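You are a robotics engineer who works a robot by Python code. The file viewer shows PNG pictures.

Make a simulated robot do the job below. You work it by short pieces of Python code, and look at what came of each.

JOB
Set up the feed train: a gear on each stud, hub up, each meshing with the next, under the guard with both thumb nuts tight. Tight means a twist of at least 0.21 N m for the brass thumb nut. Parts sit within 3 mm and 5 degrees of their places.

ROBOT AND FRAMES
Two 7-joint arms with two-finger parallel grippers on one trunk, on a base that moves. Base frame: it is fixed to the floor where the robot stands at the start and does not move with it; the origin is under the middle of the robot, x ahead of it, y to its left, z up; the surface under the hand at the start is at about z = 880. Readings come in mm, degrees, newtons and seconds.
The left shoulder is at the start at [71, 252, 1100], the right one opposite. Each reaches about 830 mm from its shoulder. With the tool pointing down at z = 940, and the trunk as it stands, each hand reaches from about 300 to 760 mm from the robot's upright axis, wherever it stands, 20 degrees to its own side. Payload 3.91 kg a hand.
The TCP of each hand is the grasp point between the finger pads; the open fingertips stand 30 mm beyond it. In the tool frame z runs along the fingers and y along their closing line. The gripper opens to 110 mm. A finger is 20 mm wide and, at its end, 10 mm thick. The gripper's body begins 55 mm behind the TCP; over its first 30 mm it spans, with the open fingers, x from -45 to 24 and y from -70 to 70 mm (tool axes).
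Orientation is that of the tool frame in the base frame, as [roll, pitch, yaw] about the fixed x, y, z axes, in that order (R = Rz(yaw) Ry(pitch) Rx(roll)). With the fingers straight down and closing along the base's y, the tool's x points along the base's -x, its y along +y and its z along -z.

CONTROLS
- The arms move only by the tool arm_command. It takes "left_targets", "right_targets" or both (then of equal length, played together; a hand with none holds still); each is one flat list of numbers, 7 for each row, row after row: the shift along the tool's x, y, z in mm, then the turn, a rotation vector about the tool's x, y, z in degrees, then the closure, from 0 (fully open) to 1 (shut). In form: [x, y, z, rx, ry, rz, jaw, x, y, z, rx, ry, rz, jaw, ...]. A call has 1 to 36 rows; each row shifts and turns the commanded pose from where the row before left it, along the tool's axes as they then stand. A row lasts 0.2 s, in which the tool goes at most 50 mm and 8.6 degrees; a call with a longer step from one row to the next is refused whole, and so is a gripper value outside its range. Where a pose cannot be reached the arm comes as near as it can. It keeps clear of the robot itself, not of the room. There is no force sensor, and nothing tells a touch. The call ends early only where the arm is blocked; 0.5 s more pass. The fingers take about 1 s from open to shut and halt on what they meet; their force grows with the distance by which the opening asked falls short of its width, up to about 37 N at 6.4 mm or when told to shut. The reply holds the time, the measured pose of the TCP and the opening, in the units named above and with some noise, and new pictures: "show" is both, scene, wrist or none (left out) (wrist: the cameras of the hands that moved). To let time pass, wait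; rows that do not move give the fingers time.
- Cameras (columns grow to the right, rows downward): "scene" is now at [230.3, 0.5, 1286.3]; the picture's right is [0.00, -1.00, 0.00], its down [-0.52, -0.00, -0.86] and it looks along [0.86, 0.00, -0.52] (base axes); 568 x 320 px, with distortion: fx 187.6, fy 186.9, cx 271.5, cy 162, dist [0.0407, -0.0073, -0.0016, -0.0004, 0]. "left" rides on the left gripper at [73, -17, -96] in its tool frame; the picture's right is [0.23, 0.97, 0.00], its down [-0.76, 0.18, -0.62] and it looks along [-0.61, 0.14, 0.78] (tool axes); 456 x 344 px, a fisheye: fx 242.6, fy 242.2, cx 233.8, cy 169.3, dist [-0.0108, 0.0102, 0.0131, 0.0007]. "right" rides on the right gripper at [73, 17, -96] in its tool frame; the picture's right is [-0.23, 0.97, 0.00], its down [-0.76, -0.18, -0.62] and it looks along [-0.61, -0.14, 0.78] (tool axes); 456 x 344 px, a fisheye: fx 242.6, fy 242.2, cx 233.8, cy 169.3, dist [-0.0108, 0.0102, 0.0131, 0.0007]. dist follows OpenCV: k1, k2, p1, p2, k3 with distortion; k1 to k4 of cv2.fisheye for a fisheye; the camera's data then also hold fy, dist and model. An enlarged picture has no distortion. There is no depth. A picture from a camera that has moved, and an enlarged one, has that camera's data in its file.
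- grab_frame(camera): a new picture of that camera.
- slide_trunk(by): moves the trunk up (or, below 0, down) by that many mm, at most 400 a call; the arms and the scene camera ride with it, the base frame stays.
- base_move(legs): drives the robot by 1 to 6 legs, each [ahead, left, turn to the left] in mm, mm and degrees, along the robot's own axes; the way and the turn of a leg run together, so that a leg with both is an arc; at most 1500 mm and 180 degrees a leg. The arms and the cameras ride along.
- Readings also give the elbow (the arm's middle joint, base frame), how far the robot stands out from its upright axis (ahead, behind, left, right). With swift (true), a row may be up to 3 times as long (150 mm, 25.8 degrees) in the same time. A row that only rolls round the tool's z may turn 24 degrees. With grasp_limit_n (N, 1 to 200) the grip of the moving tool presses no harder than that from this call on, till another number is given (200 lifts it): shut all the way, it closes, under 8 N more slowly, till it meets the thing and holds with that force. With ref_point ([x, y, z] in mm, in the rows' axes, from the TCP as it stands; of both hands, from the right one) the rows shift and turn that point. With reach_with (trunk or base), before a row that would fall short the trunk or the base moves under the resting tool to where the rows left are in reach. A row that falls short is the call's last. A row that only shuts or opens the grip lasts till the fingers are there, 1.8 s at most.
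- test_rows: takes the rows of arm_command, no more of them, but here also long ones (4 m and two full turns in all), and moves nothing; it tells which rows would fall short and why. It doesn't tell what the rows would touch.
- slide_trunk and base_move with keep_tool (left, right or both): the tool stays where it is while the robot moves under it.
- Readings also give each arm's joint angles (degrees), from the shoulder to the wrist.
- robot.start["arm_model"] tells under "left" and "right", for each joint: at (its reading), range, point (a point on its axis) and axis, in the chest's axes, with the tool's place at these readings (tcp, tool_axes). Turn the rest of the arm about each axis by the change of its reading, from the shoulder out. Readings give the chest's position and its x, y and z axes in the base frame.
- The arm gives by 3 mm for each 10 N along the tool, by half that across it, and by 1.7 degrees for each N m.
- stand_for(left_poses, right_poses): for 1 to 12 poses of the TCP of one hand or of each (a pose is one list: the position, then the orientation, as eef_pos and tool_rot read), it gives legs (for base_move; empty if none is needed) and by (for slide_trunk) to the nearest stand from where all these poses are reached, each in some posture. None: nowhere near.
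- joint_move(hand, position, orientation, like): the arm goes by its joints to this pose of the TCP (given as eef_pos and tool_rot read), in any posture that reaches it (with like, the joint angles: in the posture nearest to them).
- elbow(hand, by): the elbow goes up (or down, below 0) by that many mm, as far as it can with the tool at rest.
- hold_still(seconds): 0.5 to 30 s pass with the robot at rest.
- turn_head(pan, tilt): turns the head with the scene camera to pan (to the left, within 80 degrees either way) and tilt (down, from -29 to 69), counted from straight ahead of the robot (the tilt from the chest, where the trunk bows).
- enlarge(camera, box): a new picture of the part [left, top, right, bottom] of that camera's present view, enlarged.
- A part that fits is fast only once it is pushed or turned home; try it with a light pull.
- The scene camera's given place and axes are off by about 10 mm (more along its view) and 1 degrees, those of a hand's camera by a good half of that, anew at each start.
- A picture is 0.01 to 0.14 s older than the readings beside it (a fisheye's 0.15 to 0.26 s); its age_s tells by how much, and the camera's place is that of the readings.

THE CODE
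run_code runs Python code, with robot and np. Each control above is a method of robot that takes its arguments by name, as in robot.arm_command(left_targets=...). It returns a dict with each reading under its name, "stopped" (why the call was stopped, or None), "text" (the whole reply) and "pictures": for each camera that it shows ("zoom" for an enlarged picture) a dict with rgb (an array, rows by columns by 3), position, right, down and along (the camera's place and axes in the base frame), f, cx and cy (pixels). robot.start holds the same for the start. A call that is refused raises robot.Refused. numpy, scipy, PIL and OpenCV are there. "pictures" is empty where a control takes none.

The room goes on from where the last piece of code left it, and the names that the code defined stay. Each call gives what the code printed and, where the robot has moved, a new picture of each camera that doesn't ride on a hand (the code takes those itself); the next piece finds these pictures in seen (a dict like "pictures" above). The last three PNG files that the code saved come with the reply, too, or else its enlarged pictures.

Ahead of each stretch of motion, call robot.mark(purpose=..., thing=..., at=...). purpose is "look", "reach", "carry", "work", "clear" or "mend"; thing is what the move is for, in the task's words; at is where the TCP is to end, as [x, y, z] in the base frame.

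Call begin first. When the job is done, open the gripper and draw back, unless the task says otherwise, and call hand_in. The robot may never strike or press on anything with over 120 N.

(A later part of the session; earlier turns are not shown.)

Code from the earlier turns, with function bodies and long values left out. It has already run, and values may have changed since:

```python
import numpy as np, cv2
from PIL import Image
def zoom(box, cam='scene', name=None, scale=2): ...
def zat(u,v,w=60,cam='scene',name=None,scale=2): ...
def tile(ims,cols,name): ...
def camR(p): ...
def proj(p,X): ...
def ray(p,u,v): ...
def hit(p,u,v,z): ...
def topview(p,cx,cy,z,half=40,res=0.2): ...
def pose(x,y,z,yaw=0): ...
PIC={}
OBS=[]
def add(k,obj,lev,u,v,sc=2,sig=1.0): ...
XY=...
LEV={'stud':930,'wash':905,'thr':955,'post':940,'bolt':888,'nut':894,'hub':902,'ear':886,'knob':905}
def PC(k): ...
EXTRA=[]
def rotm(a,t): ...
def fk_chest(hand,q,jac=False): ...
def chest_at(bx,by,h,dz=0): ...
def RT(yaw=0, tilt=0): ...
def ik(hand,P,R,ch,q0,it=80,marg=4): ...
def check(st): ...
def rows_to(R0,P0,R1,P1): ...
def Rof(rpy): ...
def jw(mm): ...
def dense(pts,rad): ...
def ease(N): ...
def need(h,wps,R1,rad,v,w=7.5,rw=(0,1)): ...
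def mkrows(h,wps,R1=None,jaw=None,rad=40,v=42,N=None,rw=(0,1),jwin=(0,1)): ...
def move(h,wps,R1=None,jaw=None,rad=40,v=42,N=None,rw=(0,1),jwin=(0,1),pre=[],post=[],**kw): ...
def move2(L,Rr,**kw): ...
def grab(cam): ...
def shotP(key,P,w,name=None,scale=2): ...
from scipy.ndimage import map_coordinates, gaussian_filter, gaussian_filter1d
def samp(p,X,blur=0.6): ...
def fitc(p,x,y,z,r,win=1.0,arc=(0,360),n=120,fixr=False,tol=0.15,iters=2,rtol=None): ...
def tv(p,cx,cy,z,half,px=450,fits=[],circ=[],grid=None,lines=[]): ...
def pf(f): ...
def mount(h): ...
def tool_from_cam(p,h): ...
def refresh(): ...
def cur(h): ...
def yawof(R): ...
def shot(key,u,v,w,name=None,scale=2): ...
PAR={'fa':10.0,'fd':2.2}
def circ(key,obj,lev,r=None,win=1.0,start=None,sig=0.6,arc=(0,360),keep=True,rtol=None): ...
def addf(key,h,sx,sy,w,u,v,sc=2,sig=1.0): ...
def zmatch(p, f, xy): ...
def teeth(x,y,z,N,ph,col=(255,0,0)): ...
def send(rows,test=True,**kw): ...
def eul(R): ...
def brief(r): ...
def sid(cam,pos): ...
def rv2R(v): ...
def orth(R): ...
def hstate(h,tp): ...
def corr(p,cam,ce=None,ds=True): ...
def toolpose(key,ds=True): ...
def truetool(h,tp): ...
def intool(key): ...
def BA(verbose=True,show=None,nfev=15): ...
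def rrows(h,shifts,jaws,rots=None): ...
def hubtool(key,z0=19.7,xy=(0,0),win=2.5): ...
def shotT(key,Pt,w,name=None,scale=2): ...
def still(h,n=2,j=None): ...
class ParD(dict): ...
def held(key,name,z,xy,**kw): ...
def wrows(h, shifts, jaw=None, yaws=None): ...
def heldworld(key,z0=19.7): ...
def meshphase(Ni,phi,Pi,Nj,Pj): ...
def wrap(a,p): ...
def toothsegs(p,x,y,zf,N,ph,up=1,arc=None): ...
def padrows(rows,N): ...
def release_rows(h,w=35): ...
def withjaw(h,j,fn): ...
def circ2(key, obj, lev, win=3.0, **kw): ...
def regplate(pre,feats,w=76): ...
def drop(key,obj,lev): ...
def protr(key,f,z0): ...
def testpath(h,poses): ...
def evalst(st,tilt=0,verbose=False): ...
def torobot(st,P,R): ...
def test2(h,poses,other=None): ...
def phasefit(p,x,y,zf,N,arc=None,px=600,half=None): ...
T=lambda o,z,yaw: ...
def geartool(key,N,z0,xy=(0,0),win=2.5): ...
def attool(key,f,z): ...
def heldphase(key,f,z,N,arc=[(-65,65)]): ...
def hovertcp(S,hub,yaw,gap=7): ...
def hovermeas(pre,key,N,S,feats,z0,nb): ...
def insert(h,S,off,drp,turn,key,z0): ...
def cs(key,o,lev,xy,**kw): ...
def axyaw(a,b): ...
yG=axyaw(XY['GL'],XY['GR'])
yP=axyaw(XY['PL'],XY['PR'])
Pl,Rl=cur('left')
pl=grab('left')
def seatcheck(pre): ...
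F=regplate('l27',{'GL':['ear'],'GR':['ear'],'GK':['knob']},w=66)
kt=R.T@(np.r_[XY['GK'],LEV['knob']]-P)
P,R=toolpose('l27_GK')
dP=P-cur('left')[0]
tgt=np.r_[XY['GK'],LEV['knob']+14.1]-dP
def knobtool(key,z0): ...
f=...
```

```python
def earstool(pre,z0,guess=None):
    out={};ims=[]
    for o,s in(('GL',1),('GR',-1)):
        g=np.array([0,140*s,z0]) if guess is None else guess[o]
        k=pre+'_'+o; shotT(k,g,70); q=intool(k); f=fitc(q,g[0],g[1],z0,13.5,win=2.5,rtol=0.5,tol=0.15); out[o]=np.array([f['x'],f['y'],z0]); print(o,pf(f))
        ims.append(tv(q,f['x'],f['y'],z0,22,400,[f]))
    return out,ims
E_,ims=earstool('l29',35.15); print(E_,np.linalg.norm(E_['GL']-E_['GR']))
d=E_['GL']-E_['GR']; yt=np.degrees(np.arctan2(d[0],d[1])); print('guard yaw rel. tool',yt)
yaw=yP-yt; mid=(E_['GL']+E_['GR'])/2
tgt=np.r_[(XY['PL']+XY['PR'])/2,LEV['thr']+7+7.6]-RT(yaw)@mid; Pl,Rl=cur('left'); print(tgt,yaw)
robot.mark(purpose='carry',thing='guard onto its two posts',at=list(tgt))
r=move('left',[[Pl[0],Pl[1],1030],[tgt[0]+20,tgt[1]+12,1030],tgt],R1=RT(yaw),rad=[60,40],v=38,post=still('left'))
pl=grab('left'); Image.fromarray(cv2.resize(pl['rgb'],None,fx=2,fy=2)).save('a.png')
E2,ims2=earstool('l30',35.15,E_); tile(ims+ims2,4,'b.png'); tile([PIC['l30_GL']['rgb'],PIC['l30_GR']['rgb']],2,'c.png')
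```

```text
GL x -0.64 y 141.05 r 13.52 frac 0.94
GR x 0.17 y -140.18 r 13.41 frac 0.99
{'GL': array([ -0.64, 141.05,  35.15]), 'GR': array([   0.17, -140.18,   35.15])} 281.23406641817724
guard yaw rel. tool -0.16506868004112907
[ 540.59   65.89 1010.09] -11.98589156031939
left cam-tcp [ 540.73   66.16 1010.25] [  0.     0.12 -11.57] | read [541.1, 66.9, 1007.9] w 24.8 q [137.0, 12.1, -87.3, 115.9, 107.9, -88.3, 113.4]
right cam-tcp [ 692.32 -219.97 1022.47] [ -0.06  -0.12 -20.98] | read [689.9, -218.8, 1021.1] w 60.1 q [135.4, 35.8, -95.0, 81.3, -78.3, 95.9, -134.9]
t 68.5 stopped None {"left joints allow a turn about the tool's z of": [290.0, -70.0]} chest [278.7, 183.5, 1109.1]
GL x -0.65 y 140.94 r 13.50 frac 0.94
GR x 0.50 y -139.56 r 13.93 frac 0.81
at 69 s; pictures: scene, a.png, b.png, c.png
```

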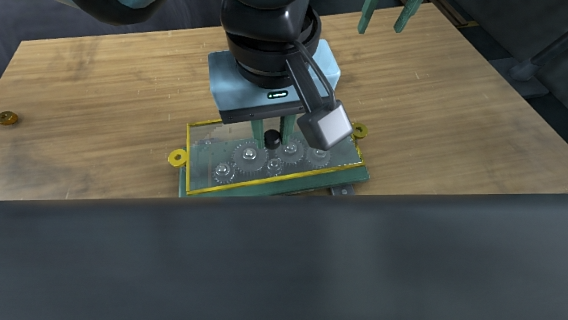

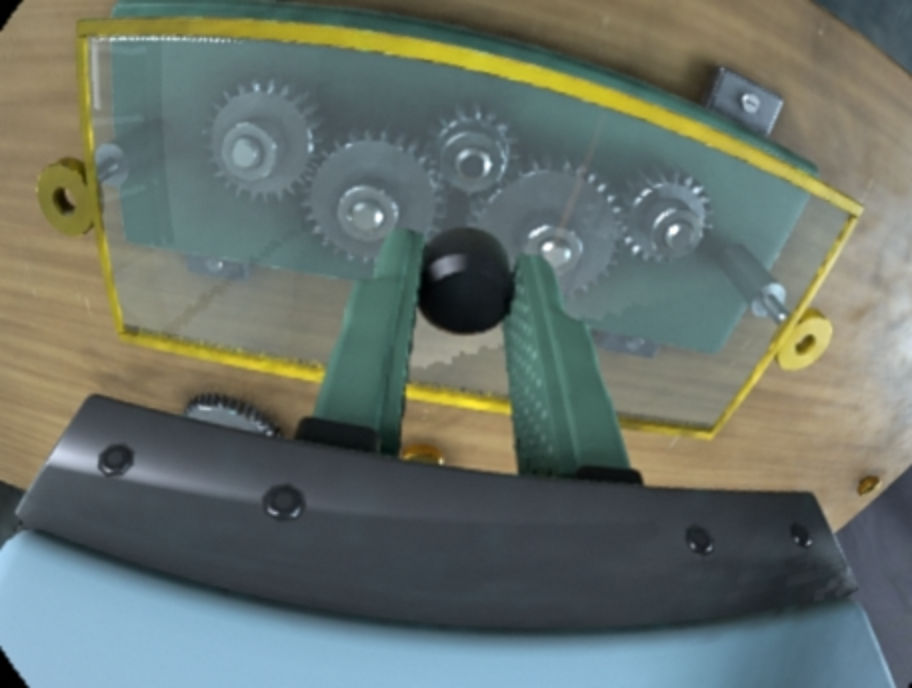

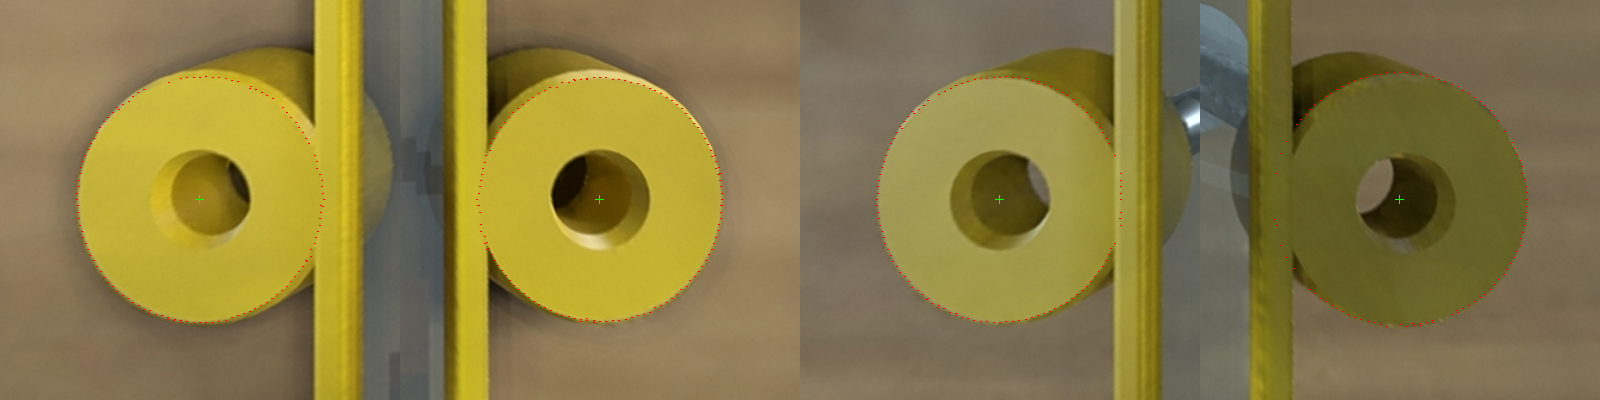

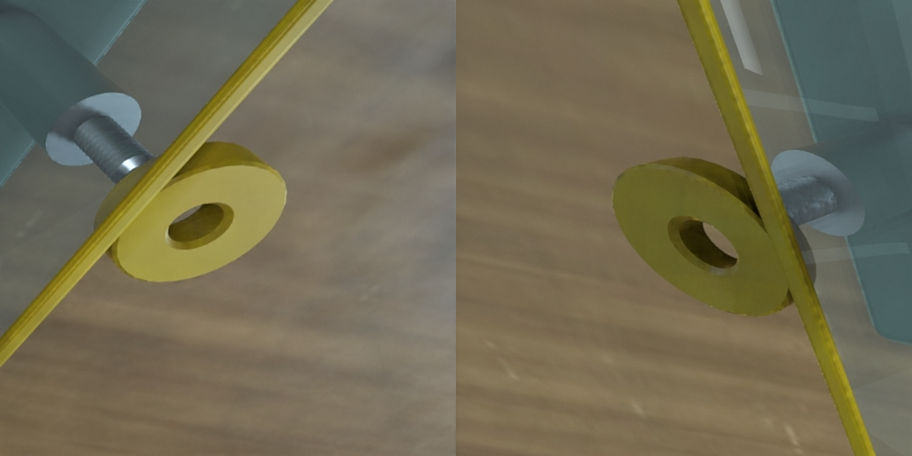

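```python
F=[circ2('l30_GL','PL','post'),circ2('l30_GR','PR','post')]
F+=regplate('l30',{'S1':['stud'],'S3':['stud'],'S4':['stud'],'S5':['stud']})
F+=regplate('s30',{'S1':['stud'],'S2':['stud'],'S3':['stud'],'S5':['stud'],'D':['hub']},w=55)
P,R=toolpose('l30_GL')
for o in('GL','GR'):
    n=o+'30'; W=P+R@E_[o]; XY[n]=W[:2].copy(); LEV[n]=W[2]+0.4; PAR['r_'+n]=13.5
    F.append(circ2('l30_'+o,n,n,win=1.6)); shotP('s30_'+o,W,55); F.append(circ2('s30_'+o,n,n))
tile([f['im'] for f in F],8,'a.png')
```

```text
l30_GL PL post x 569.19 y 202.44 r 9.03 frac 0.86 d [-1.2  -0.88]
l30_GR PR post x 510.61 y -71.42 r 9.00 frac 0.86 d [-0.82 -0.63]
l30_S1 S1 stud x 546.26 y 152.23 r 4.46 frac 0.93 d [-1.07 -0.76]
l30_S3 S3 stud x 522.71 y 68.75 r 4.47 frac 0.98 d [-0.94 -0.74]
l30_S4 S4 stud x 543.30 y 29.81 r 4.49 frac 0.98 d [-0.94 -0.75]
l30_S5 S5 stud x 515.62 y -14.30 r 4.50 frac 0.99 d [-0.94 -0.73]
s30_S1 S1 stud x 547.37 y 153.04 r 4.50 frac 0.98 d [0.03 0.05]
s30_S2 S2 stud x 558.92 y 102.17 r 4.52 frac 0.99 d [ 0.01 -0.02]
s30_S3 S3 stud x 523.70 y 69.52 r 4.46 frac 0.97 d [0.05 0.03]
s30_S5 S5 stud x 514.29 y -12.48 r 4.47 frac 0.54 d [-2.28  1.09]
s30_D D hub x 740.33 y -100.47 r 7.01 frac 0.22 d [1.4 3.3]
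l30_GL GL30 GL30 x 569.24 y 203.68 r 13.44 frac 0.91 d [-0.32 -0.56]
s30_GL GL30 GL30 x 570.11 y 204.21 r 13.36 frac 0.81 d [ 0.55 -0.03]
l30_GR GR30 GR30 x 512.05 y -70.03 r 13.88 frac 0.85 d [-0.34  1.1 ]
s30_GR GR30 GR30 x 512.67 y -70.20 r 13.33 frac 0.71 d [0.29 0.92]
at 69 s; pictures: a.png
```

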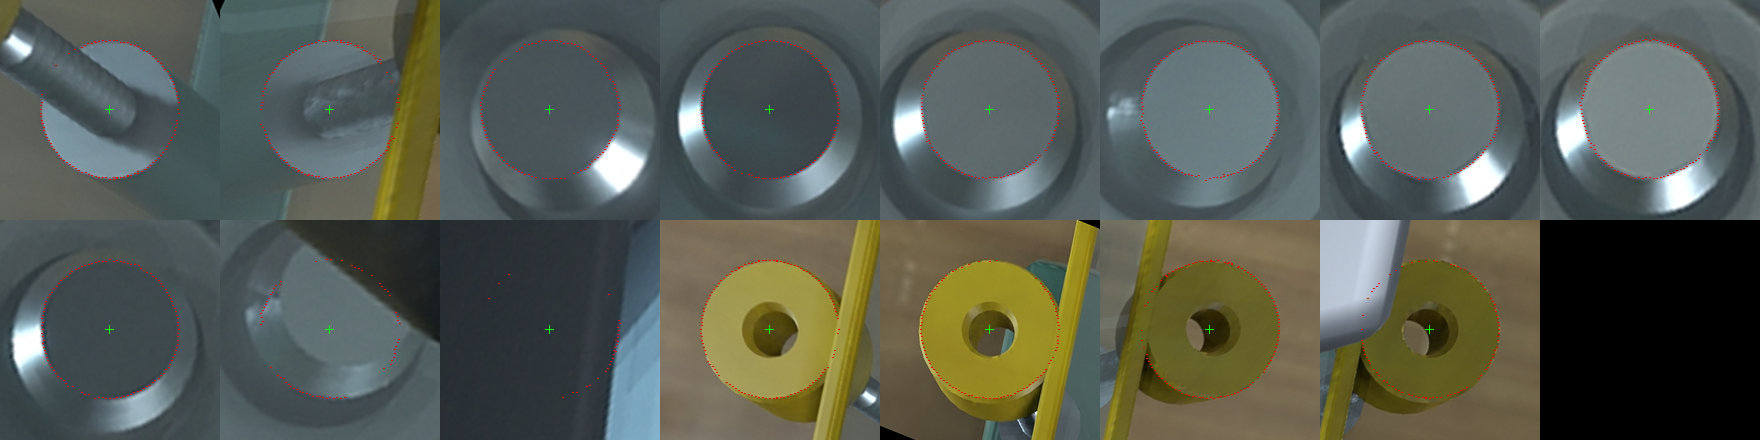

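```python
drop('s30_S5','S5','stud'); drop('s30_D','D','hub')
F=[]
for o in('GL','GR'):
    n=o+'30'; PAR['r_'+n]=5.45
    for c in 'ls':
        k='%s30_%s'%(c,o); u,v=[x for x in OBS if x[:3]==(k,n,n)][0][3:5]; F.append(circ(k,n,n,start=(u,v),win=0.7,rtol=0.3))
EXTRA.append(lambda D,L,P:(np.linalg.norm(np.r_[D['GL30']-D['GR30'],L['GL30']-L['GR30']])-np.linalg.norm(D['GL']-D['GR']))/0.1)
BA(show=['GL30','GR30','PL','PR','GL','GR'])
dl=XY['PL']-XY['GL30']; dr=XY['PR']-XY['GR30']; turn=axyaw(XY['PL'],XY['PR'])-axyaw(XY['GL30'],XY['GR30']); off=(dl+dr)/2
print(dl,dr,off,turn,LEV['GL30'],LEV['GR30'],eul(toolpose('l30_GL')[1]))
tile([f['im'] for f in F],8,'a.png')
```

```text
l30_GL GL30 GL30 x 569.26 y 203.64 r 5.43 frac 0.92 d [-0.3 -0.6]
s30_GL GL30 GL30 x 570.13 y 204.21 r 5.49 frac 0.92 d [ 0.57 -0.03]
l30_GR GR30 GR30 x 512.25 y -70.68 r 5.48 frac 0.97 d [-0.13  0.45]
s30_GR GR30 GR30 x 512.71 y -70.19 r 5.48 frac 0.87 d [0.33 0.94]
it 3 rms 0.36 0.5 0.84 big [(('s1_rf', 'E', 'hub'), array([2.5, 0.2]))] [(('l1_A', 'A1', 'hub'), np.float64(-2.2)), (('l1_A', 'A1', 'face28'), np.float64(-2.2))] [(('s1_A', 'left', 1, 1), array([-2.7, -0.4]))] [ 0.6  0.  -0.1 -0.7 -0.3  0.9  0.  -0.   0.  -0.   0.4  0.2  0.1]
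PL [570.28 203.22]±0.4; PR [511.37 -70.83]±0.3; GL [1011.24  462.89]±0.8; GR [953.74 188.3 ]±0.7; GL30 [569.83 203.93]±0.4; GR30 [513.16 -70.83]±0.6
stud 938.31±0.6; wash 910.18±0.6; thr 960.37±0.6; post 944.32±0.6; bolt 891.23±1.0; nut 894.37±0.7; hub 903.73±0.6; ear 887.18±0.8; knob 908.23±0.8; face28 891.65±0.6; E6 967.73±0.7; A9 969.57±0.8; A9f 957.58±0.8; GL30 975.91±0.6; GR30 974.74±0.8
fa 9.66; fd 0.90; r_hub 7.10; r_stud 4.50; r_wash 11.07; r_post 9.03; r_thr 2.99; r_nut 14.39; r_bolt 5.00; r_ear 13.51; r_knob 9.96; fz 29.83; r_face28 25.58; r_E6 7.10; r_A9 7.10; r_A9f 25.58; r_GL30 5.46; r_GR30 5.50
scene [10.01  5.05  6.23  1.09  0.45  0.66] [0.55 0.61 0.66 0.07 0.06 0.06]
left [-0.16 -0.66  7.59  0.07  0.45  0.21] [0.19 0.36 0.56 0.08 0.06 0.06]
right [-1.13  4.24 12.15  0.32 -0.09  0.14] [0.2  0.39 0.55 0.1  0.08 0.07]
state offs rms [0.59 0.35 0.5  0.04 0.04 0.09]
[ 0.46 -0.71] [-1.79 -0.  ] [-0.67 -0.36] -0.47887898015139996 975.9109206947238 974.7422567087743 [  0.02   0.05 -11.59]
at 69 s; pictures: a.png
```

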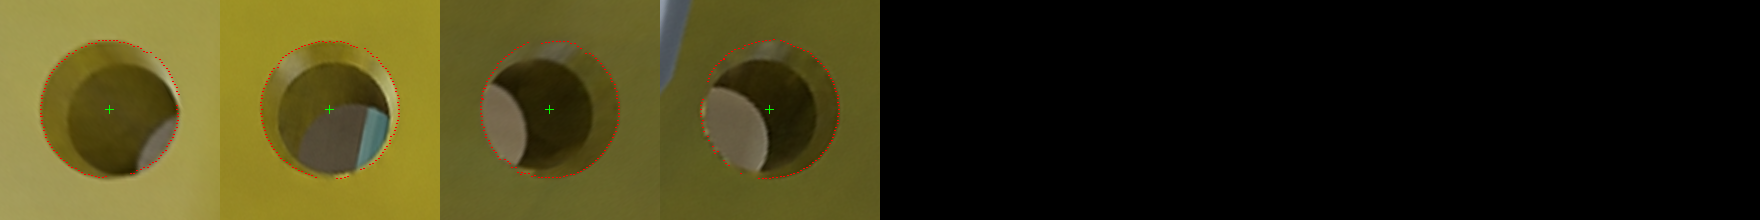

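```python
z_=cur('left')[0][2]
r=send({'left':wrows('left',[[off[0],off[1],-1.5],[0,0,-3],[0,0,-2.5],[0,0,-2.5],[0,0,-2.5],[0,0,-2.5],[0,0,0],[0,0,0]],yaws=[turn,0,0,0,0,0,0,0])})
print('dz',z_-cur('left')[0][2],'of 14.5')
E3,ims=earstool('l31',35.15,E_)
shotP('s31_GL',[*XY['PL'],960],45); shotP('s31_GR',[*XY['PR'],960],45)
tile([PIC['l31_GL']['rgb'],PIC['l31_GR']['rgb']],2,'a.png'); tile([PIC['s31_GL']['rgb'],PIC['s31_GR']['rgb']],2,'b.png')
```

```text
left cam-tcp [540.03  66.73 995.73] [ -0.01   0.13 -12.35] | read [540.8, 66.0, 993.8] w 24.8 q [135.7, 11.8, -88.5, 116.5, 106.0, -87.3, 113.3]
right cam-tcp [ 692.32 -220.08 1022.57] [ -0.05  -0.12 -21.  ] | read [689.9, -219.0, 1021.2] w 60.1 q [135.4, 35.8, -95.0, 81.3, -78.3, 95.9, -134.9]
t 70.2 stopped None {"left joints allow a turn about the tool's z of": [290.0, -60.0]} chest [278.7, 183.4, 1109.1]
dz 14.513167871305086 of 14.5
GL x -0.69 y 140.92 r 13.50 frac 0.93
GR x 0.21 y -140.14 r 13.38 frac 0.90
at 70 s; pictures: scene, a.png, b.png
```

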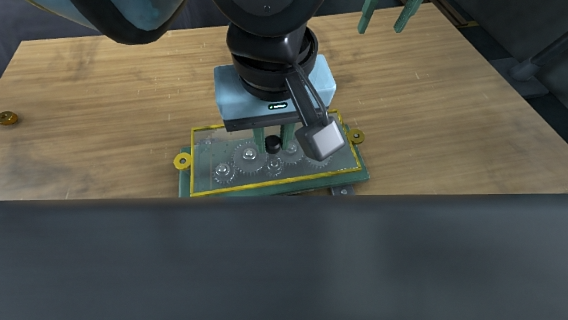

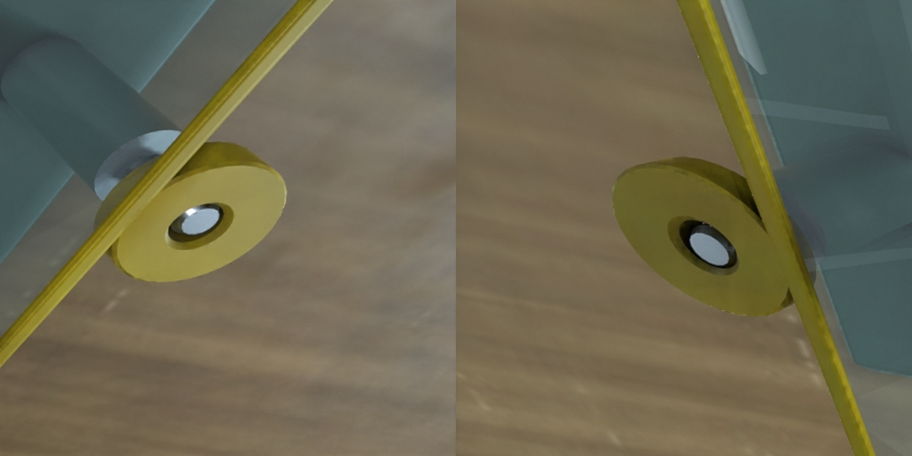

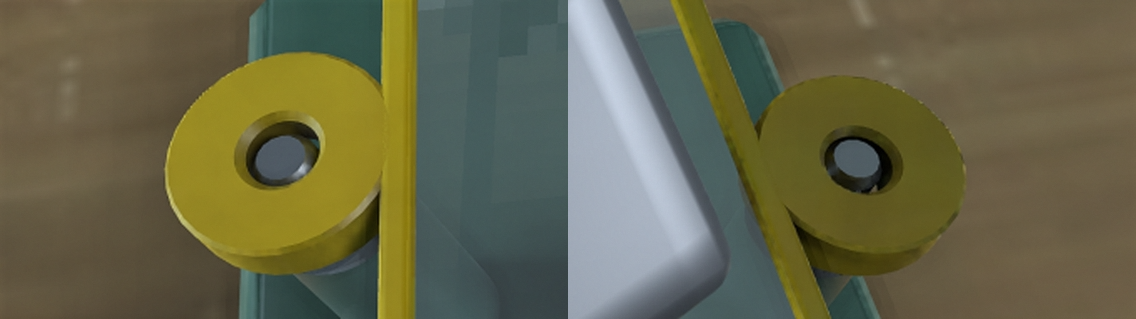

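```python
z_=cur('left')[0][2]
r=send({'left':wrows('left',[[0,0,-3],[0,0,-3],[0,0,-2.3],[0,0,-1.3],[0,0,0],[0,0,0]])})
print('dz',z_-cur('left')[0][2],'of 9.6')
E3,ims=earstool('l32',35.15,E_)
def earseat(pre):
    for o,pn in(('GL','PL'),('GR','PR')):
        k=pre+'_'+o; p=PC(k); f=fitc(p,*XY[pn],LEV['thr'],3.0,win=1.8,rtol=0.3,tol=0.1); g=fitc(p,f['x'],f['y'],952,13.45,win=1.2,rtol=0.3); z,r_,e=zmatch(p,g,[f['x'],f['y']]); print(pre,o,pf(f),'ear top %.1f'%z,round(r_,2),round(e,2))
shotP('s32_GL',[*XY['PL'],955],45); shotP('s32_GR',[*XY['PR'],955],45); earseat('l32'); earseat('s32')
tile([PIC['l32_GL']['rgb'],PIC['l32_GR']['rgb']],2,'a.png'); tile([PIC['s32_GL']['rgb'],PIC['s32_GR']['rgb']],2,'b.png')
```

```text
left cam-tcp [538.81  66.24 985.77] [ -0.05   0.01 -12.34] | read [541.0, 67.0, 985.5] w 24.8 q [134.8, 11.8, -89.3, 117.1, 104.7, -86.6, 113.7]
right cam-tcp [ 692.43 -220.07 1022.47] [ -0.05  -0.12 -20.99] | read [690.0, -219.0, 1021.1] w 60.1 q [135.4, 35.8, -95.0, 81.3, -78.3, 95.9, -134.9]
t 71.5 stopped None {"left joints allow a turn about the tool's z of": [280.0, -60.0]} chest [278.7, 183.4, 1109.1]
dz 9.96149292140035 of 9.6
GL x -0.67 y 141.02 r 13.51 frac 0.90
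GR x 0.48 y -139.46 r 13.92 frac 0.76
l32 GL x 568.38 y 202.88 r 3.02 frac 0.91 ear top 951.6 13.38 0.41
l32 GR x 509.17 y -70.13 r 3.01 frac 1.00 ear top 951.0 13.35 0.59
s32 GL x 570.61 y 203.30 r 3.00 frac 0.95 ear top 952.1 13.48 0.42
s32 GR x 511.32 y -71.02 r 3.02 frac 1.00 ear top 950.6 13.4 0.48
at 72 s; pictures: scene, a.png, b.png
```

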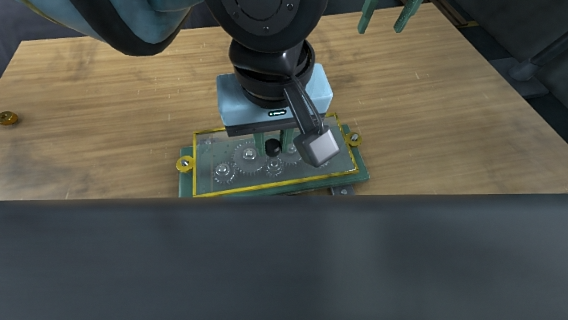

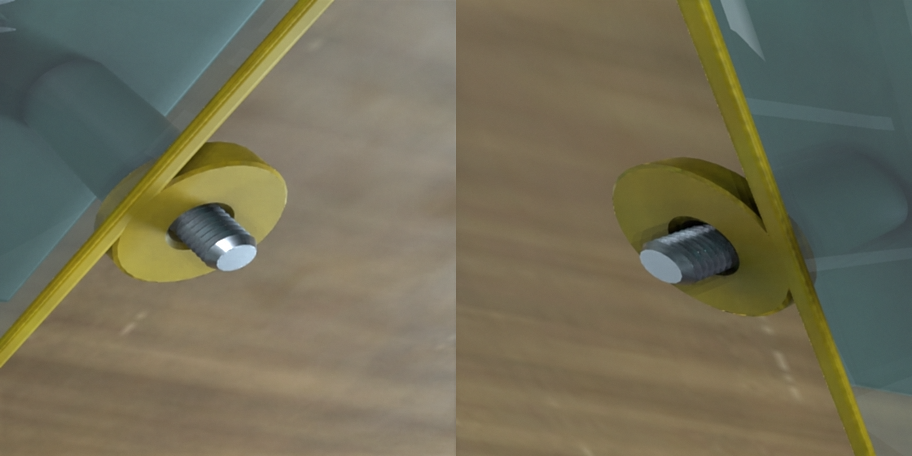

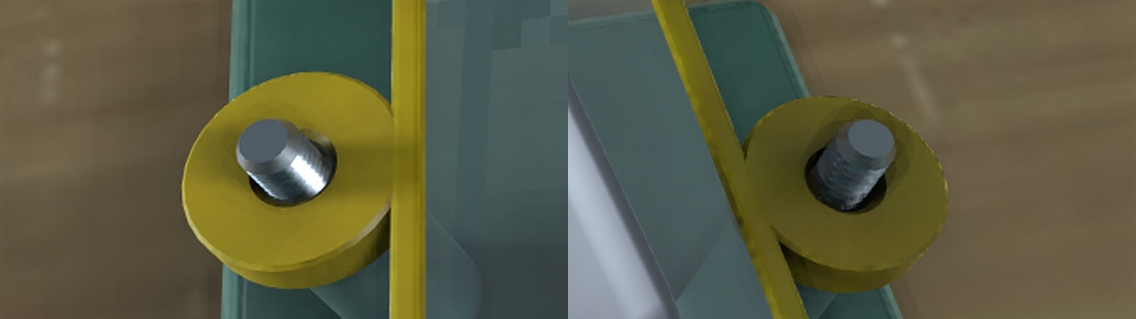

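```python
u_=(XY['PL']-XY['PR'])/np.linalg.norm(XY['PL']-XY['PR']); v_=np.array([u_[1],-u_[0]]); gc=(XY['PL']+XY['PR'])/2
cn=gc+126*u_-58*v_
shotP('s32_c',[*cn,955],45); shotP('l32_c',[*cn,955],55); circ2('l32_GL','PL','thr'); circ2('l32_GR','PR','thr'); circ2('s32_GL','PL','thr'); circ2('s32_GR','PR','thr'); BA(verbose=False)
tile([tv(PC('s32_c'),*cn,955,15,600,grid=2),tv(PC('l32_c'),*cn,955,15,600,grid=2)],2,'a.png')
print(PC('s32_c')['position'],PC('l32_c')['position'],cn)
def rolltest(h,pn,z,other):
    ok=[]
    for sgn in(1,-1):
        seq=[(np.r_[XY[pn],1030],RT(-21)),(np.r_[XY[pn],z],RT(-21))]+[(np.r_[XY[pn],z],RT(-21+sgn*a)) for a in range(20,321,20)]
        print(h,pn,sgn,test2(h,seq,other)[:170])
rolltest('left','PL',988,([690,-220,1020],RT(-21))); rolltest('right','PR',988,([800,500,1020],RT(-21)))
```

```text
l32_GL PL thr x 568.40 y 202.90 r 3.01 frac 0.95 d [-1.89 -0.32]
l32_GR PR thr x 509.17 y -70.13 r 3.01 frac 1.00 d [-2.2  0.7]
s32_GL PL thr x 570.61 y 203.29 r 3.00 frac 0.97 d [0.32 0.07]
s32_GR PR thr x 511.32 y -71.02 r 3.02 frac 1.00 d [-0.05 -0.19]
[ 403.18  123.75 1224.54] [ 469.72   65.1  1075.77] [510.6  201.57]
left PL 1 left hand would fall short: row 7, 8, 9, 10, 11, 12, 13, 14, 15, 16 (row 7: joint 1, 7 at its end (1 is at the shoulder); short by 1.0 mm and 13.0 degrees; another postur
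left PL -1 left hand would fall short: row 17, 18 (row 17: joint 6, 7 at its end (1 is at the shoulder); short by 1.0 mm and 22.0 degrees; another posture of the arm reaches the las
right PR 1 right hand would fall short: row 7, 8, 9, 10, 11, 12, 13, 14, 15 (row 7: joint 6, 7 at its end (1 is at the shoulder); short by 1.0 mm and 14.0 degrees; another posture o
right PR -1 right hand would fall short: row 16, 17, 18 (row 16: joint 1, 7 at its end (1 is at the shoulder); short by 2.0 mm and 4.0 degrees; another posture of the arm reaches the
at 72 s; pictures: scene, a.png
```

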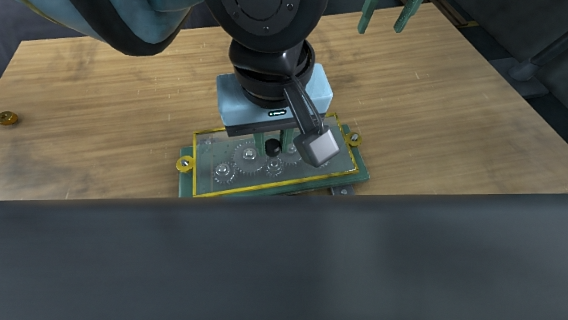

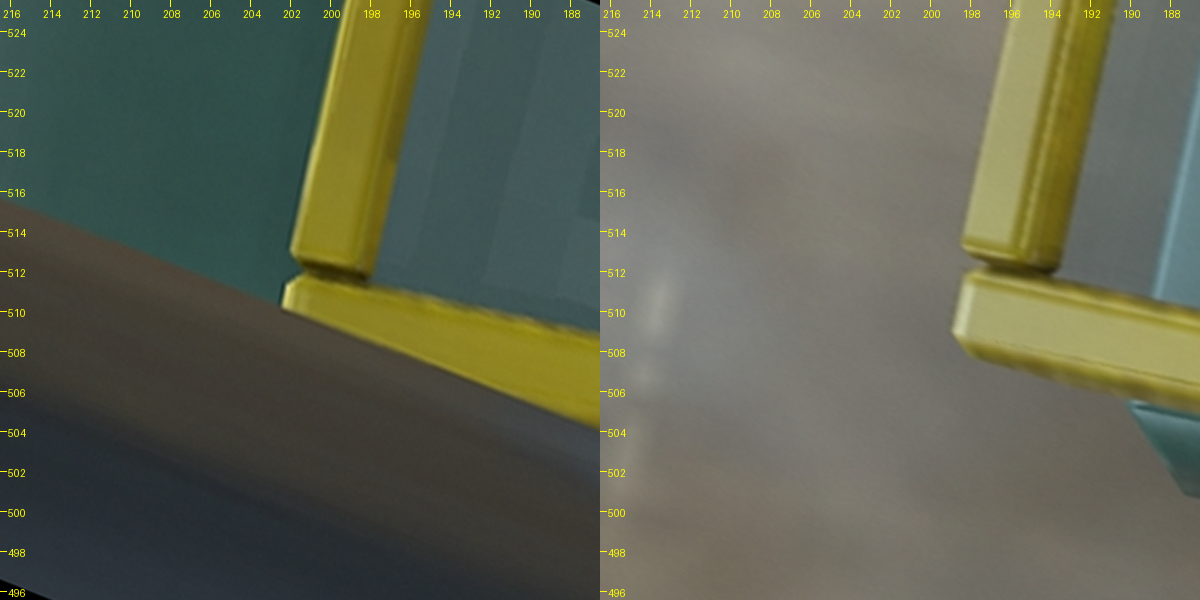

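```python
robot.mark(purpose='clear',thing='guard',at=[540,66,986])
r=send({'left':release_rows('left',42)})
Pl,Rl=cur('left'); P,R=cur('right'); zt=LEV['nut']+40
rl_=mkrows('left',[[Pl[0],Pl[1],1030],[XY['N1'][0]-5,XY['N1'][1]-8,1020],[*XY['N1'],zt]],R1=RT(-21),jaw=jw(62),rad=[25,55],jwin=(0.1,0.7),rw=(0.1,0.9))
rr_=still('right',4)+mkrows('right',[[XY['N2'][0]-2,XY['N2'][1]-8,1010],[*XY['N2'],zt]],R1=RT(-21),jaw=jw(62),rad=55)
N=max(len(rr_),len(rl_))+2; print(len(rr_),len(rl_))
robot.mark(purpose='reach',thing='both thumb nuts',at=[*XY['N1'],zt])
r=send({'left':padrows(rl_,N),'right':padrows(rr_,N)})
if r:
    def nuttool(key,z0,xy=(0,0),win=3):
        q=intool(key); f=fitc(q,xy[0],xy[1],z0,PAR['r_nut'],win=win,rtol=0.45,tol=0.1); c=q['position']; z=c[2]+(z0-c[2])*PAR['r_nut']/f['r']
        g=fitc(q,f['x'],f['y'],z0,4.9,win=1.0,rtol=0.6,tol=0.1)
        print(key,'nut',pf(f),'hole',pf(g),'z by r %.2f'%z); f['im']=tv(q,f['x'],f['y'],z0,26,500,[f,g]); f['g']=g; return f,z
    shotT('l33_N',[0,0,44],120); shotT('r33_N',[0,0,44],120)
    tile([PIC['l33_N']['rgb'],PIC['r33_N']['rgb']],2,'a.png')
    fl,zl=nuttool('l33_N',40); fr,zr=nuttool('r33_N',40); tile([fl['im'],fr['im']],2,'b.png')
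    shotP('s33_G',[541,66,940],200,'c.png')
```

```text
left cam-tcp [538.74  66.23 985.79] [ -0.05  -0.01 -12.33] | read [540.9, 66.9, 985.5] w 41.7 q [134.8, 11.8, -89.3, 117.1, 104.7, -86.6, 113.7]
right cam-tcp [ 692.23 -220.08 1022.57] [ -0.05  -0.12 -20.99] | read [689.8, -219.0, 1021.2] w 60.1 q [135.4, 35.8, -95.0, 81.3, -78.3, 95.9, -134.9]
t 72.1 stopped None {"left joints allow a turn about the tool's z of": [280.0, -60.0]} chest [278.6, 183.5, 1109.1]
14 18
left cam-tcp [849.37 536.13 935.82] [  0.27   0.05 -21.32] | read [849.5, 536.3, 934.9] w 61.8 q [119.5, 80.9, -85.8, 94.0, 90.0, -94.0, 12.9]
right cam-tcp [749.24  41.25 934.07] [  0.22  -0.34 -20.96] | read [747.5, 42.2, 934.1] w 62.2 q [127.0, 2.4, -97.0, 71.8, -81.0, 85.7, -111.7]
t 76.2 stopped None {"left joints allow a turn about the tool's z of": [180.0, -150.0], "right joints allow a turn about the tool's z of": [290.0, -60.0]} chest [278.2, 183.3, 1112.1]
l33_N nut x 0.97 y -2.40 r 14.82 frac 0.57 hole x 0.76 y -1.63 r 4.41 frac 0.48 z by r 36.22
r33_N nut x -1.89 y -0.62 r 14.48 frac 0.95 hole x -1.91 y -0.61 r 4.98 frac 1.00 z by r 39.22
at 76 s; pictures: scene, a.png, b.png, c.png
```

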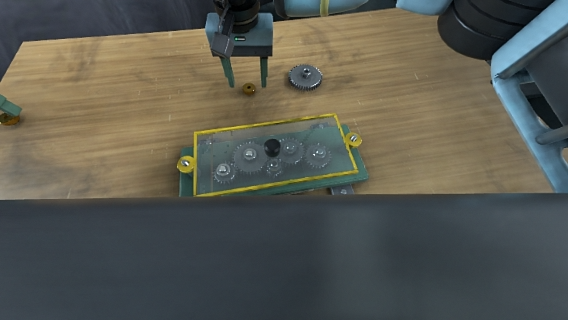

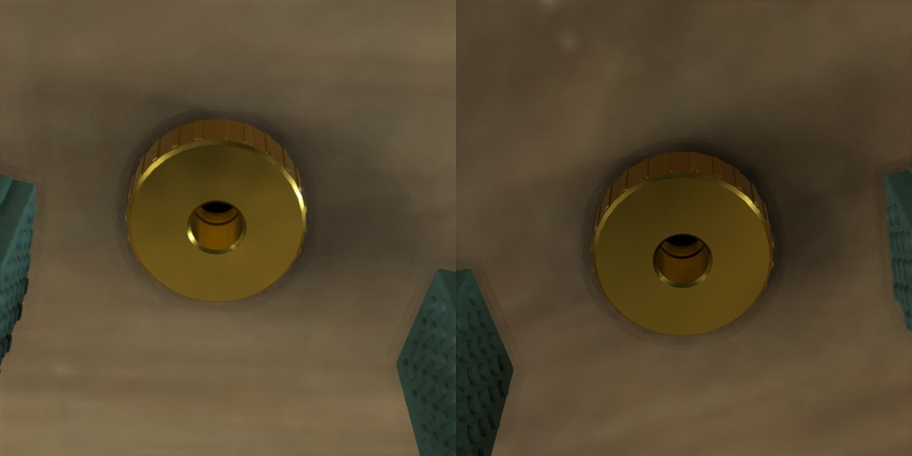

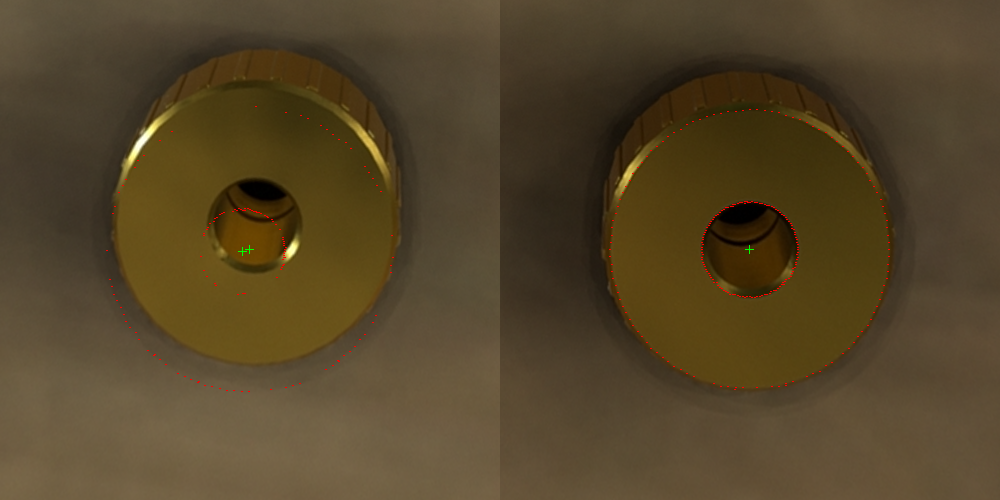

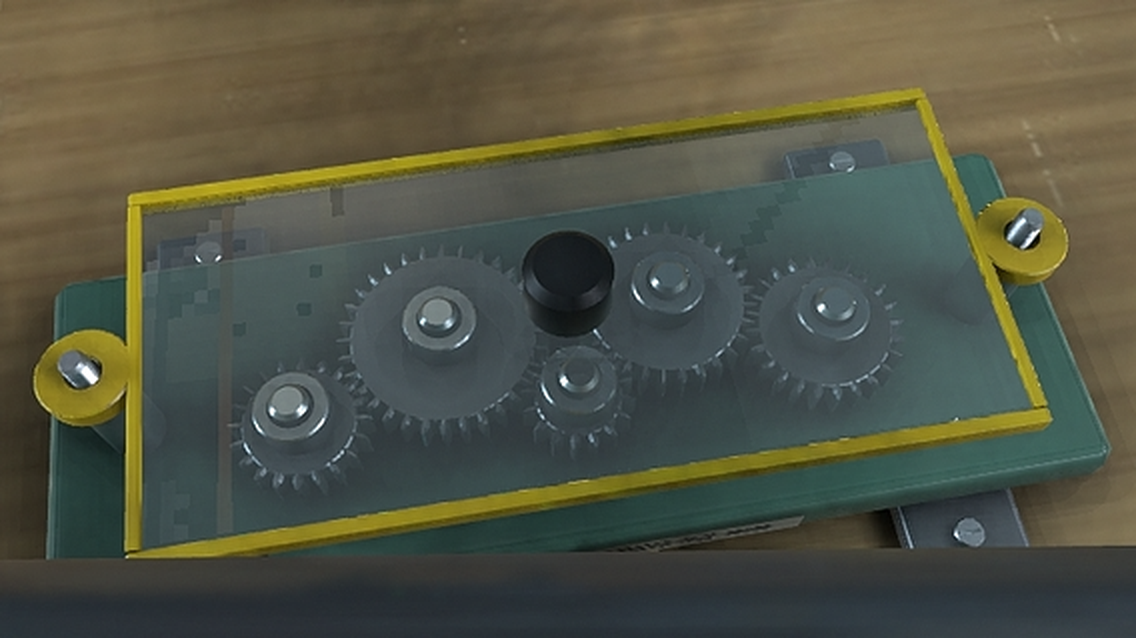

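```python
fl,zl=nuttool('l33_N',40,xy=(3.5,-3),win=1.5)
shotP('s33_GL',[*XY['PL'],955],45); shotP('s33_GR',[*XY['PR'],955],45); earseat('s33')
rows={}
for h,key,f,z in(('left','l33_N',fl,zl),('right','r33_N',fr,zr)):
    P,R=cur(h); zw=P[2]-LEV['nut']; zz=(z+zw)/2; n=attool(key,f,zz); print(h,z,zw,n)
    W=P+R@n; tgt=W+[0,0,22.0]
    rows[h]=padrows(mkrows(h,[[tgt[0],tgt[1],tgt[2]+9],tgt],R1=RT(-21),jaw=jw(44),rad=5,N=4,rw=(0,0.6)),6)
robot.mark(purpose='reach',thing='both thumb nuts',at=[*XY['N1'],916.5])
r=send(rows)
shotT('l34_N',[0,0,26],120); shotT('r34_N',[0,0,26],120)
tile([PIC['l34_N']['rgb'],PIC['r34_N']['rgb']],2,'a.png')
fl,zl=nuttool('l34_N',22,win=2); fr,zr=nuttool('r34_N',22,win=2); tile([fl['im'],fr['im']],2,'b.png')
```

```text
l33_N nut x 3.81 y -2.97 r 14.86 frac 0.89 hole x 3.87 y -2.72 r 4.49 frac 0.89 z by r 35.89
s33 GL x 570.50 y 203.37 r 3.00 frac 0.95 ear top 952.1 13.47 0.41
s33 GR x 511.21 y -71.04 r 3.01 frac 0.96 ear top 950.7 13.45 0.45
left 35.89178621281181 41.47974343372539 [ 4.47 -3.1  38.69]
right 39.22410251969714 39.73101661583212 [-1.63 -0.56 39.48]
left cam-tcp [844.03 535.13 918.12] [ -0.32  -0.09 -20.78] | read [844.7, 535.1, 917.8] w 43.9 q [117.4, 81.7, -86.4, 95.3, 90.0, -91.2, 13.9]
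right cam-tcp [750.78  40.95 916.15] [  0.06   0.26 -21.15] | read [748.3, 41.1, 916.1] w 43.9 q [125.3, 2.0, -97.9, 70.8, -81.8, 84.8, -112.2]
t 77.5 stopped None {"left joints allow a turn about the tool's z of": [180.0, -150.0], "right joints allow a turn about the tool's z of": [290.0, -60.0]} chest [278.3, 183.3, 1112.1]
l34_N nut x 0.90 y 0.59 r 14.64 frac 0.92 hole x 0.47 y 0.68 r 4.87 frac 0.97 z by r 20.13
r34_N nut x -0.49 y -0.28 r 14.51 frac 0.78 hole x -0.48 y -0.29 r 5.00 frac 0.97 z by r 21.08
at 78 s; pictures: scene, a.png, b.png
```

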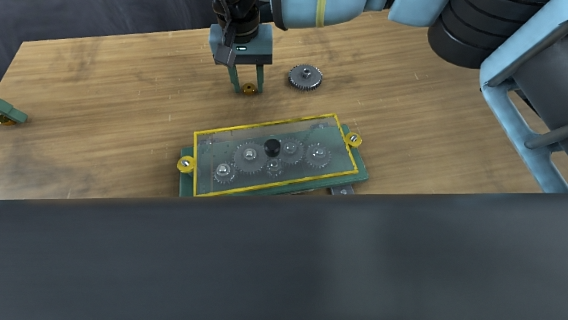

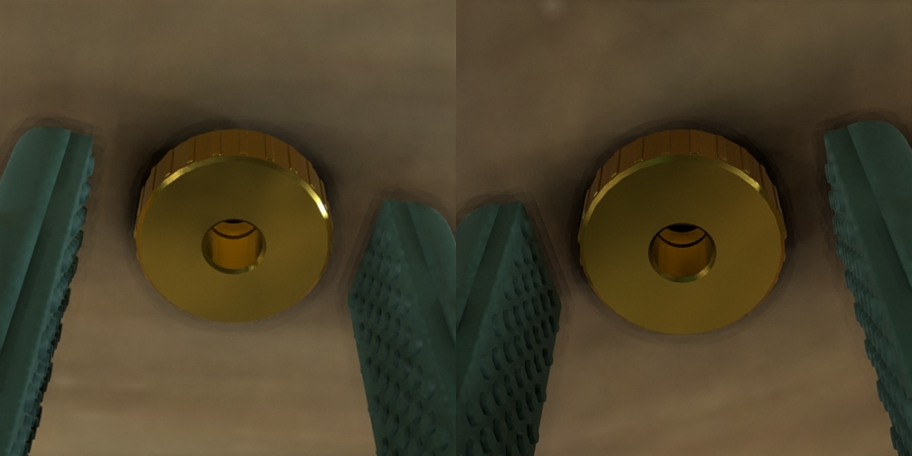

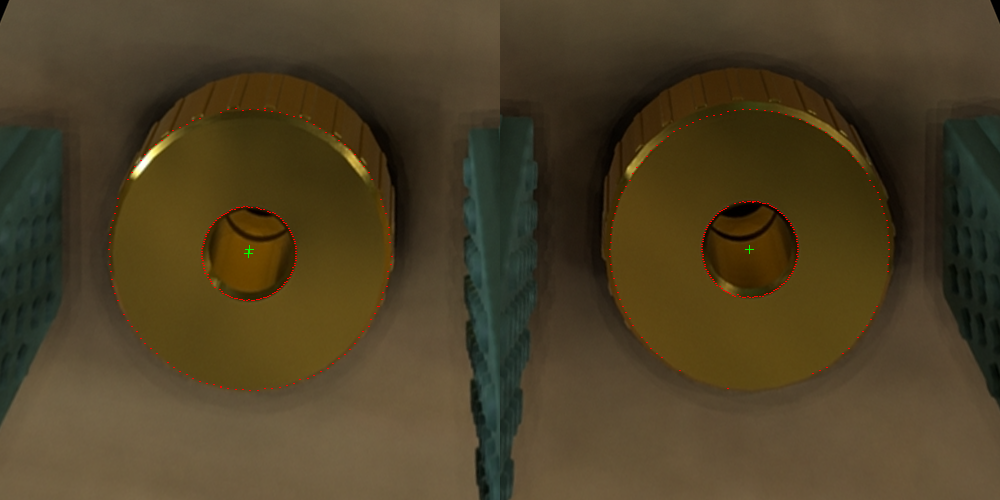

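```python
def nuttool(key,z0,xy=(0,0),win=2):
    q=intool(key); c=q['position']
    f=fitc(q,xy[0],xy[1],z0,PAR['r_nut']+0.2,win=win,rtol=0.6,tol=0.1)
    g=fitc(q,f['x'],f['y'],z0,4.95,win=0.9,rtol=0.25,tol=0.08)
    a=np.radians(np.arange(0,360,3)); rr=np.arange(13.3,15.6,0.02)
    X=np.dstack([g['x']+rr[None]*np.cos(a)[:,None],g['y']+rr[None]*np.sin(a)[:,None],np.full((len(a),len(rr)),z0)])
    I=np.log(samp(q,X)+20); gr=np.nan_to_num(np.linalg.norm(gaussian_filter1d(I,2,axis=1,order=1),axis=2)); pr=np.sqrt(gr).mean(0)
    r=rr[np.argmax(pr)]; z=c[2]+(z0-c[2])*PAR['r_nut']/r; z2=c[2]+(z0-c[2])*4.96/g['r']
    print(key,'hole',pf(g),'rim r %.2f z by rim %.2f by hole %.2f'%(r,z,z2)); g['im']=tv(q,g['x'],g['y'],z0,26,500,[g],circ=[(g['x'],g['y'],z0,r)]); return g,z
fl,zl=nuttool('l34_N',22); fr,zr=nuttool('r34_N',22)
nl=attool('l34_N',fl,(zl+23.7)/2); nr=attool('r34_N',fr,(zr+21.75)/2); print(nl,nr)
assert abs(zl-23.7)<1.5 and abs(zr-21.7)<1.5
r=send({'left':rrows('left',[[nl[0],nl[1],nl[2]-21.7]]+[[0,0,0]]*3,[42,36,0,0]),'right':rrows('right',[[nr[0],nr[1],nr[2]-21.7]]+[[0,0,0]]*3,[42,36,0,0])},grasp_limit_n=20)
shotT('l35_N',[0,0,26],120); shotT('r35_N',[0,0,26],120)
tile([PIC['l35_N']['rgb'],PIC['r35_N']['rgb']],2,'a.png')
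fl,zl=nuttool('l35_N',21.7); fr,zr=nuttool('r35_N',21.7); tile([fl['im'],fr['im']],2,'b.png')
```

```text
l34_N hole x 0.48 y 0.67 r 4.87 frac 0.93 rim r 14.12 z by rim 24.14 by hole 23.97
r34_N hole x -0.48 y -0.29 r 5.00 frac 0.97 rim r 14.50 z by rim 21.16 by hole 21.21
[-0.7   0.96 23.92] [-0.18 -0.22 21.46]
left cam-tcp [844.2  536.1  916.77] [ -0.3   -0.12 -20.75] | read [844.6, 534.7, 914.5] w 29.2 q [117.1, 81.7, -86.5, 95.2, 90.0, -90.8, 13.7]
right cam-tcp [750.65  40.85 916.43] [  0.05   0.28 -21.15] | read [748.2, 41.0, 916.3] w 28.7 q [125.3, 2.0, -97.9, 70.8, -81.8, 84.9, -112.2]
t 80.0 stopped None {"left joints allow a turn about the tool's z of": [180.0, -150.0], "right joints allow a turn about the tool's z of": [290.0, -60.0]} chest [278.2, 183.3, 1112.1]
l35_N hole x -1.22 y 0.20 r 4.99 frac 0.95 rim r 14.48 z by rim 21.01 by hole 20.98
r35_N hole x -0.43 y 0.06 r 4.98 frac 0.97 rim r 14.48 z by rim 21.02 by hole 21.18
at 80 s; pictures: scene, a.png, b.png
```

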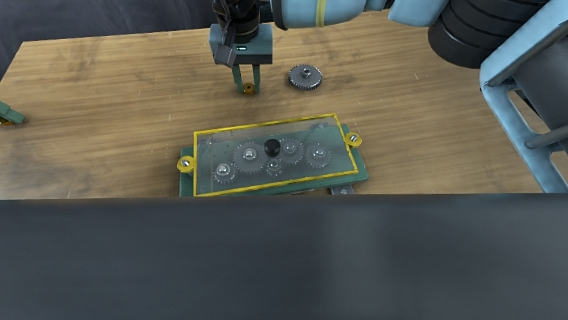

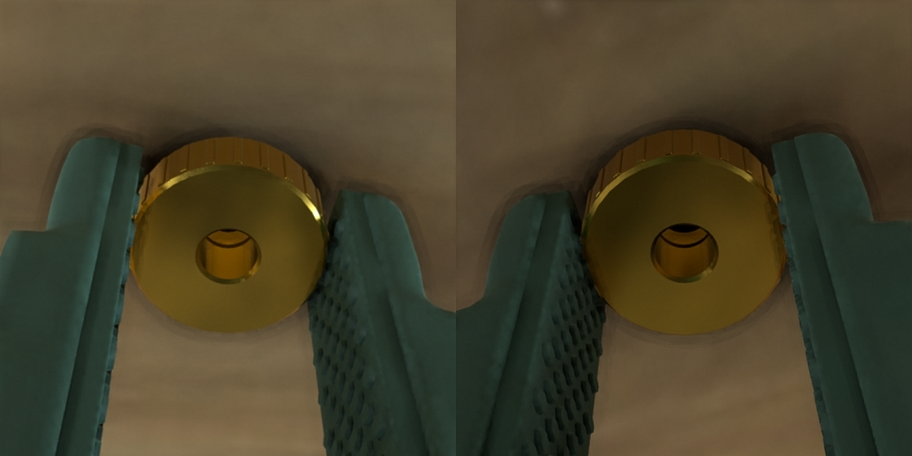

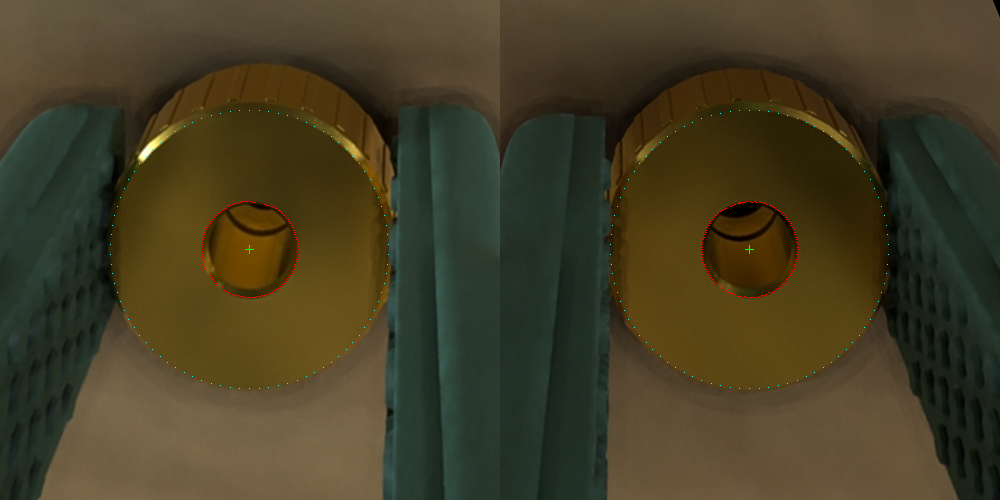

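```python
NT={'left':attool('l35_N',fl,21.0),'right':attool('r35_N',fr,21.0)}; PN={'left':'PL','right':'PR'}; HN=LEV['nut']-(LEV['hub']-24); print(NT,HN)
rows={}
for h in('left','right'):
    P,R=cur(h); tgt=np.r_[XY[PN[h]],LEV['thr']+6+HN]-RT(20)@NT[h]; d=(P-tgt)[:2]; d=d/np.linalg.norm(d)*14
    rows[h]=mkrows(h,[[P[0],P[1],1022],[tgt[0]+d[0],tgt[1]+d[1],1022],tgt],R1=RT(20),rad=[60,40],rw=(0.1,0.9))
N=max(map(len,rows.values()))+2; print([len(v) for v in rows.values()])
robot.mark(purpose='carry',thing='thumb nuts to the two posts',at=[*XY['PL'],1002])
r=send({h:padrows(v,N) for h,v in rows.items()})
if r:
    pl=grab('left'); pr=grab('right')
    tile([cv2.resize(pl['rgb'],None,fx=2,fy=2),cv2.resize(pr['rgb'],None,fx=2,fy=2)],2,'a.png')
    shotT('l36_N',[0,0,32],120); shotT('r36_N',[0,0,32],120); tile([PIC['l36_N']['rgb'],PIC['r36_N']['rgb']],2,'b.png')
```

```text
{'left': array([-0.78,  0.1 , 21.  ]), 'right': array([-0.03,  0.14, 21.  ])} 14.62511590293434
[15, 11]
left cam-tcp [ 568.98  203.36 1002.85] [ 0.05  0.05 19.7 ] | read [568.5, 203.1, 1000.8] w 29.1 q [137.2, 37.9, -86.7, 136.7, 109.7, -89.6, 140.0]
right cam-tcp [ 511.36  -70.32 1003.27] [-0.06  0.2  19.85] | read [509.2, -69.1, 1002.8] w 28.7 q [134.5, 42.9, -86.2, 130.8, -72.8, 93.4, -132.5]
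t 83.5 stopped None {"left joints allow a turn about the tool's z of": [320.0, -40.0], "right joints allow a turn about the tool's z of": [310.0, -40.0]} chest [279.0, 182.4, 1107.9]
at 84 s; pictures: scene, a.png, b.png
```

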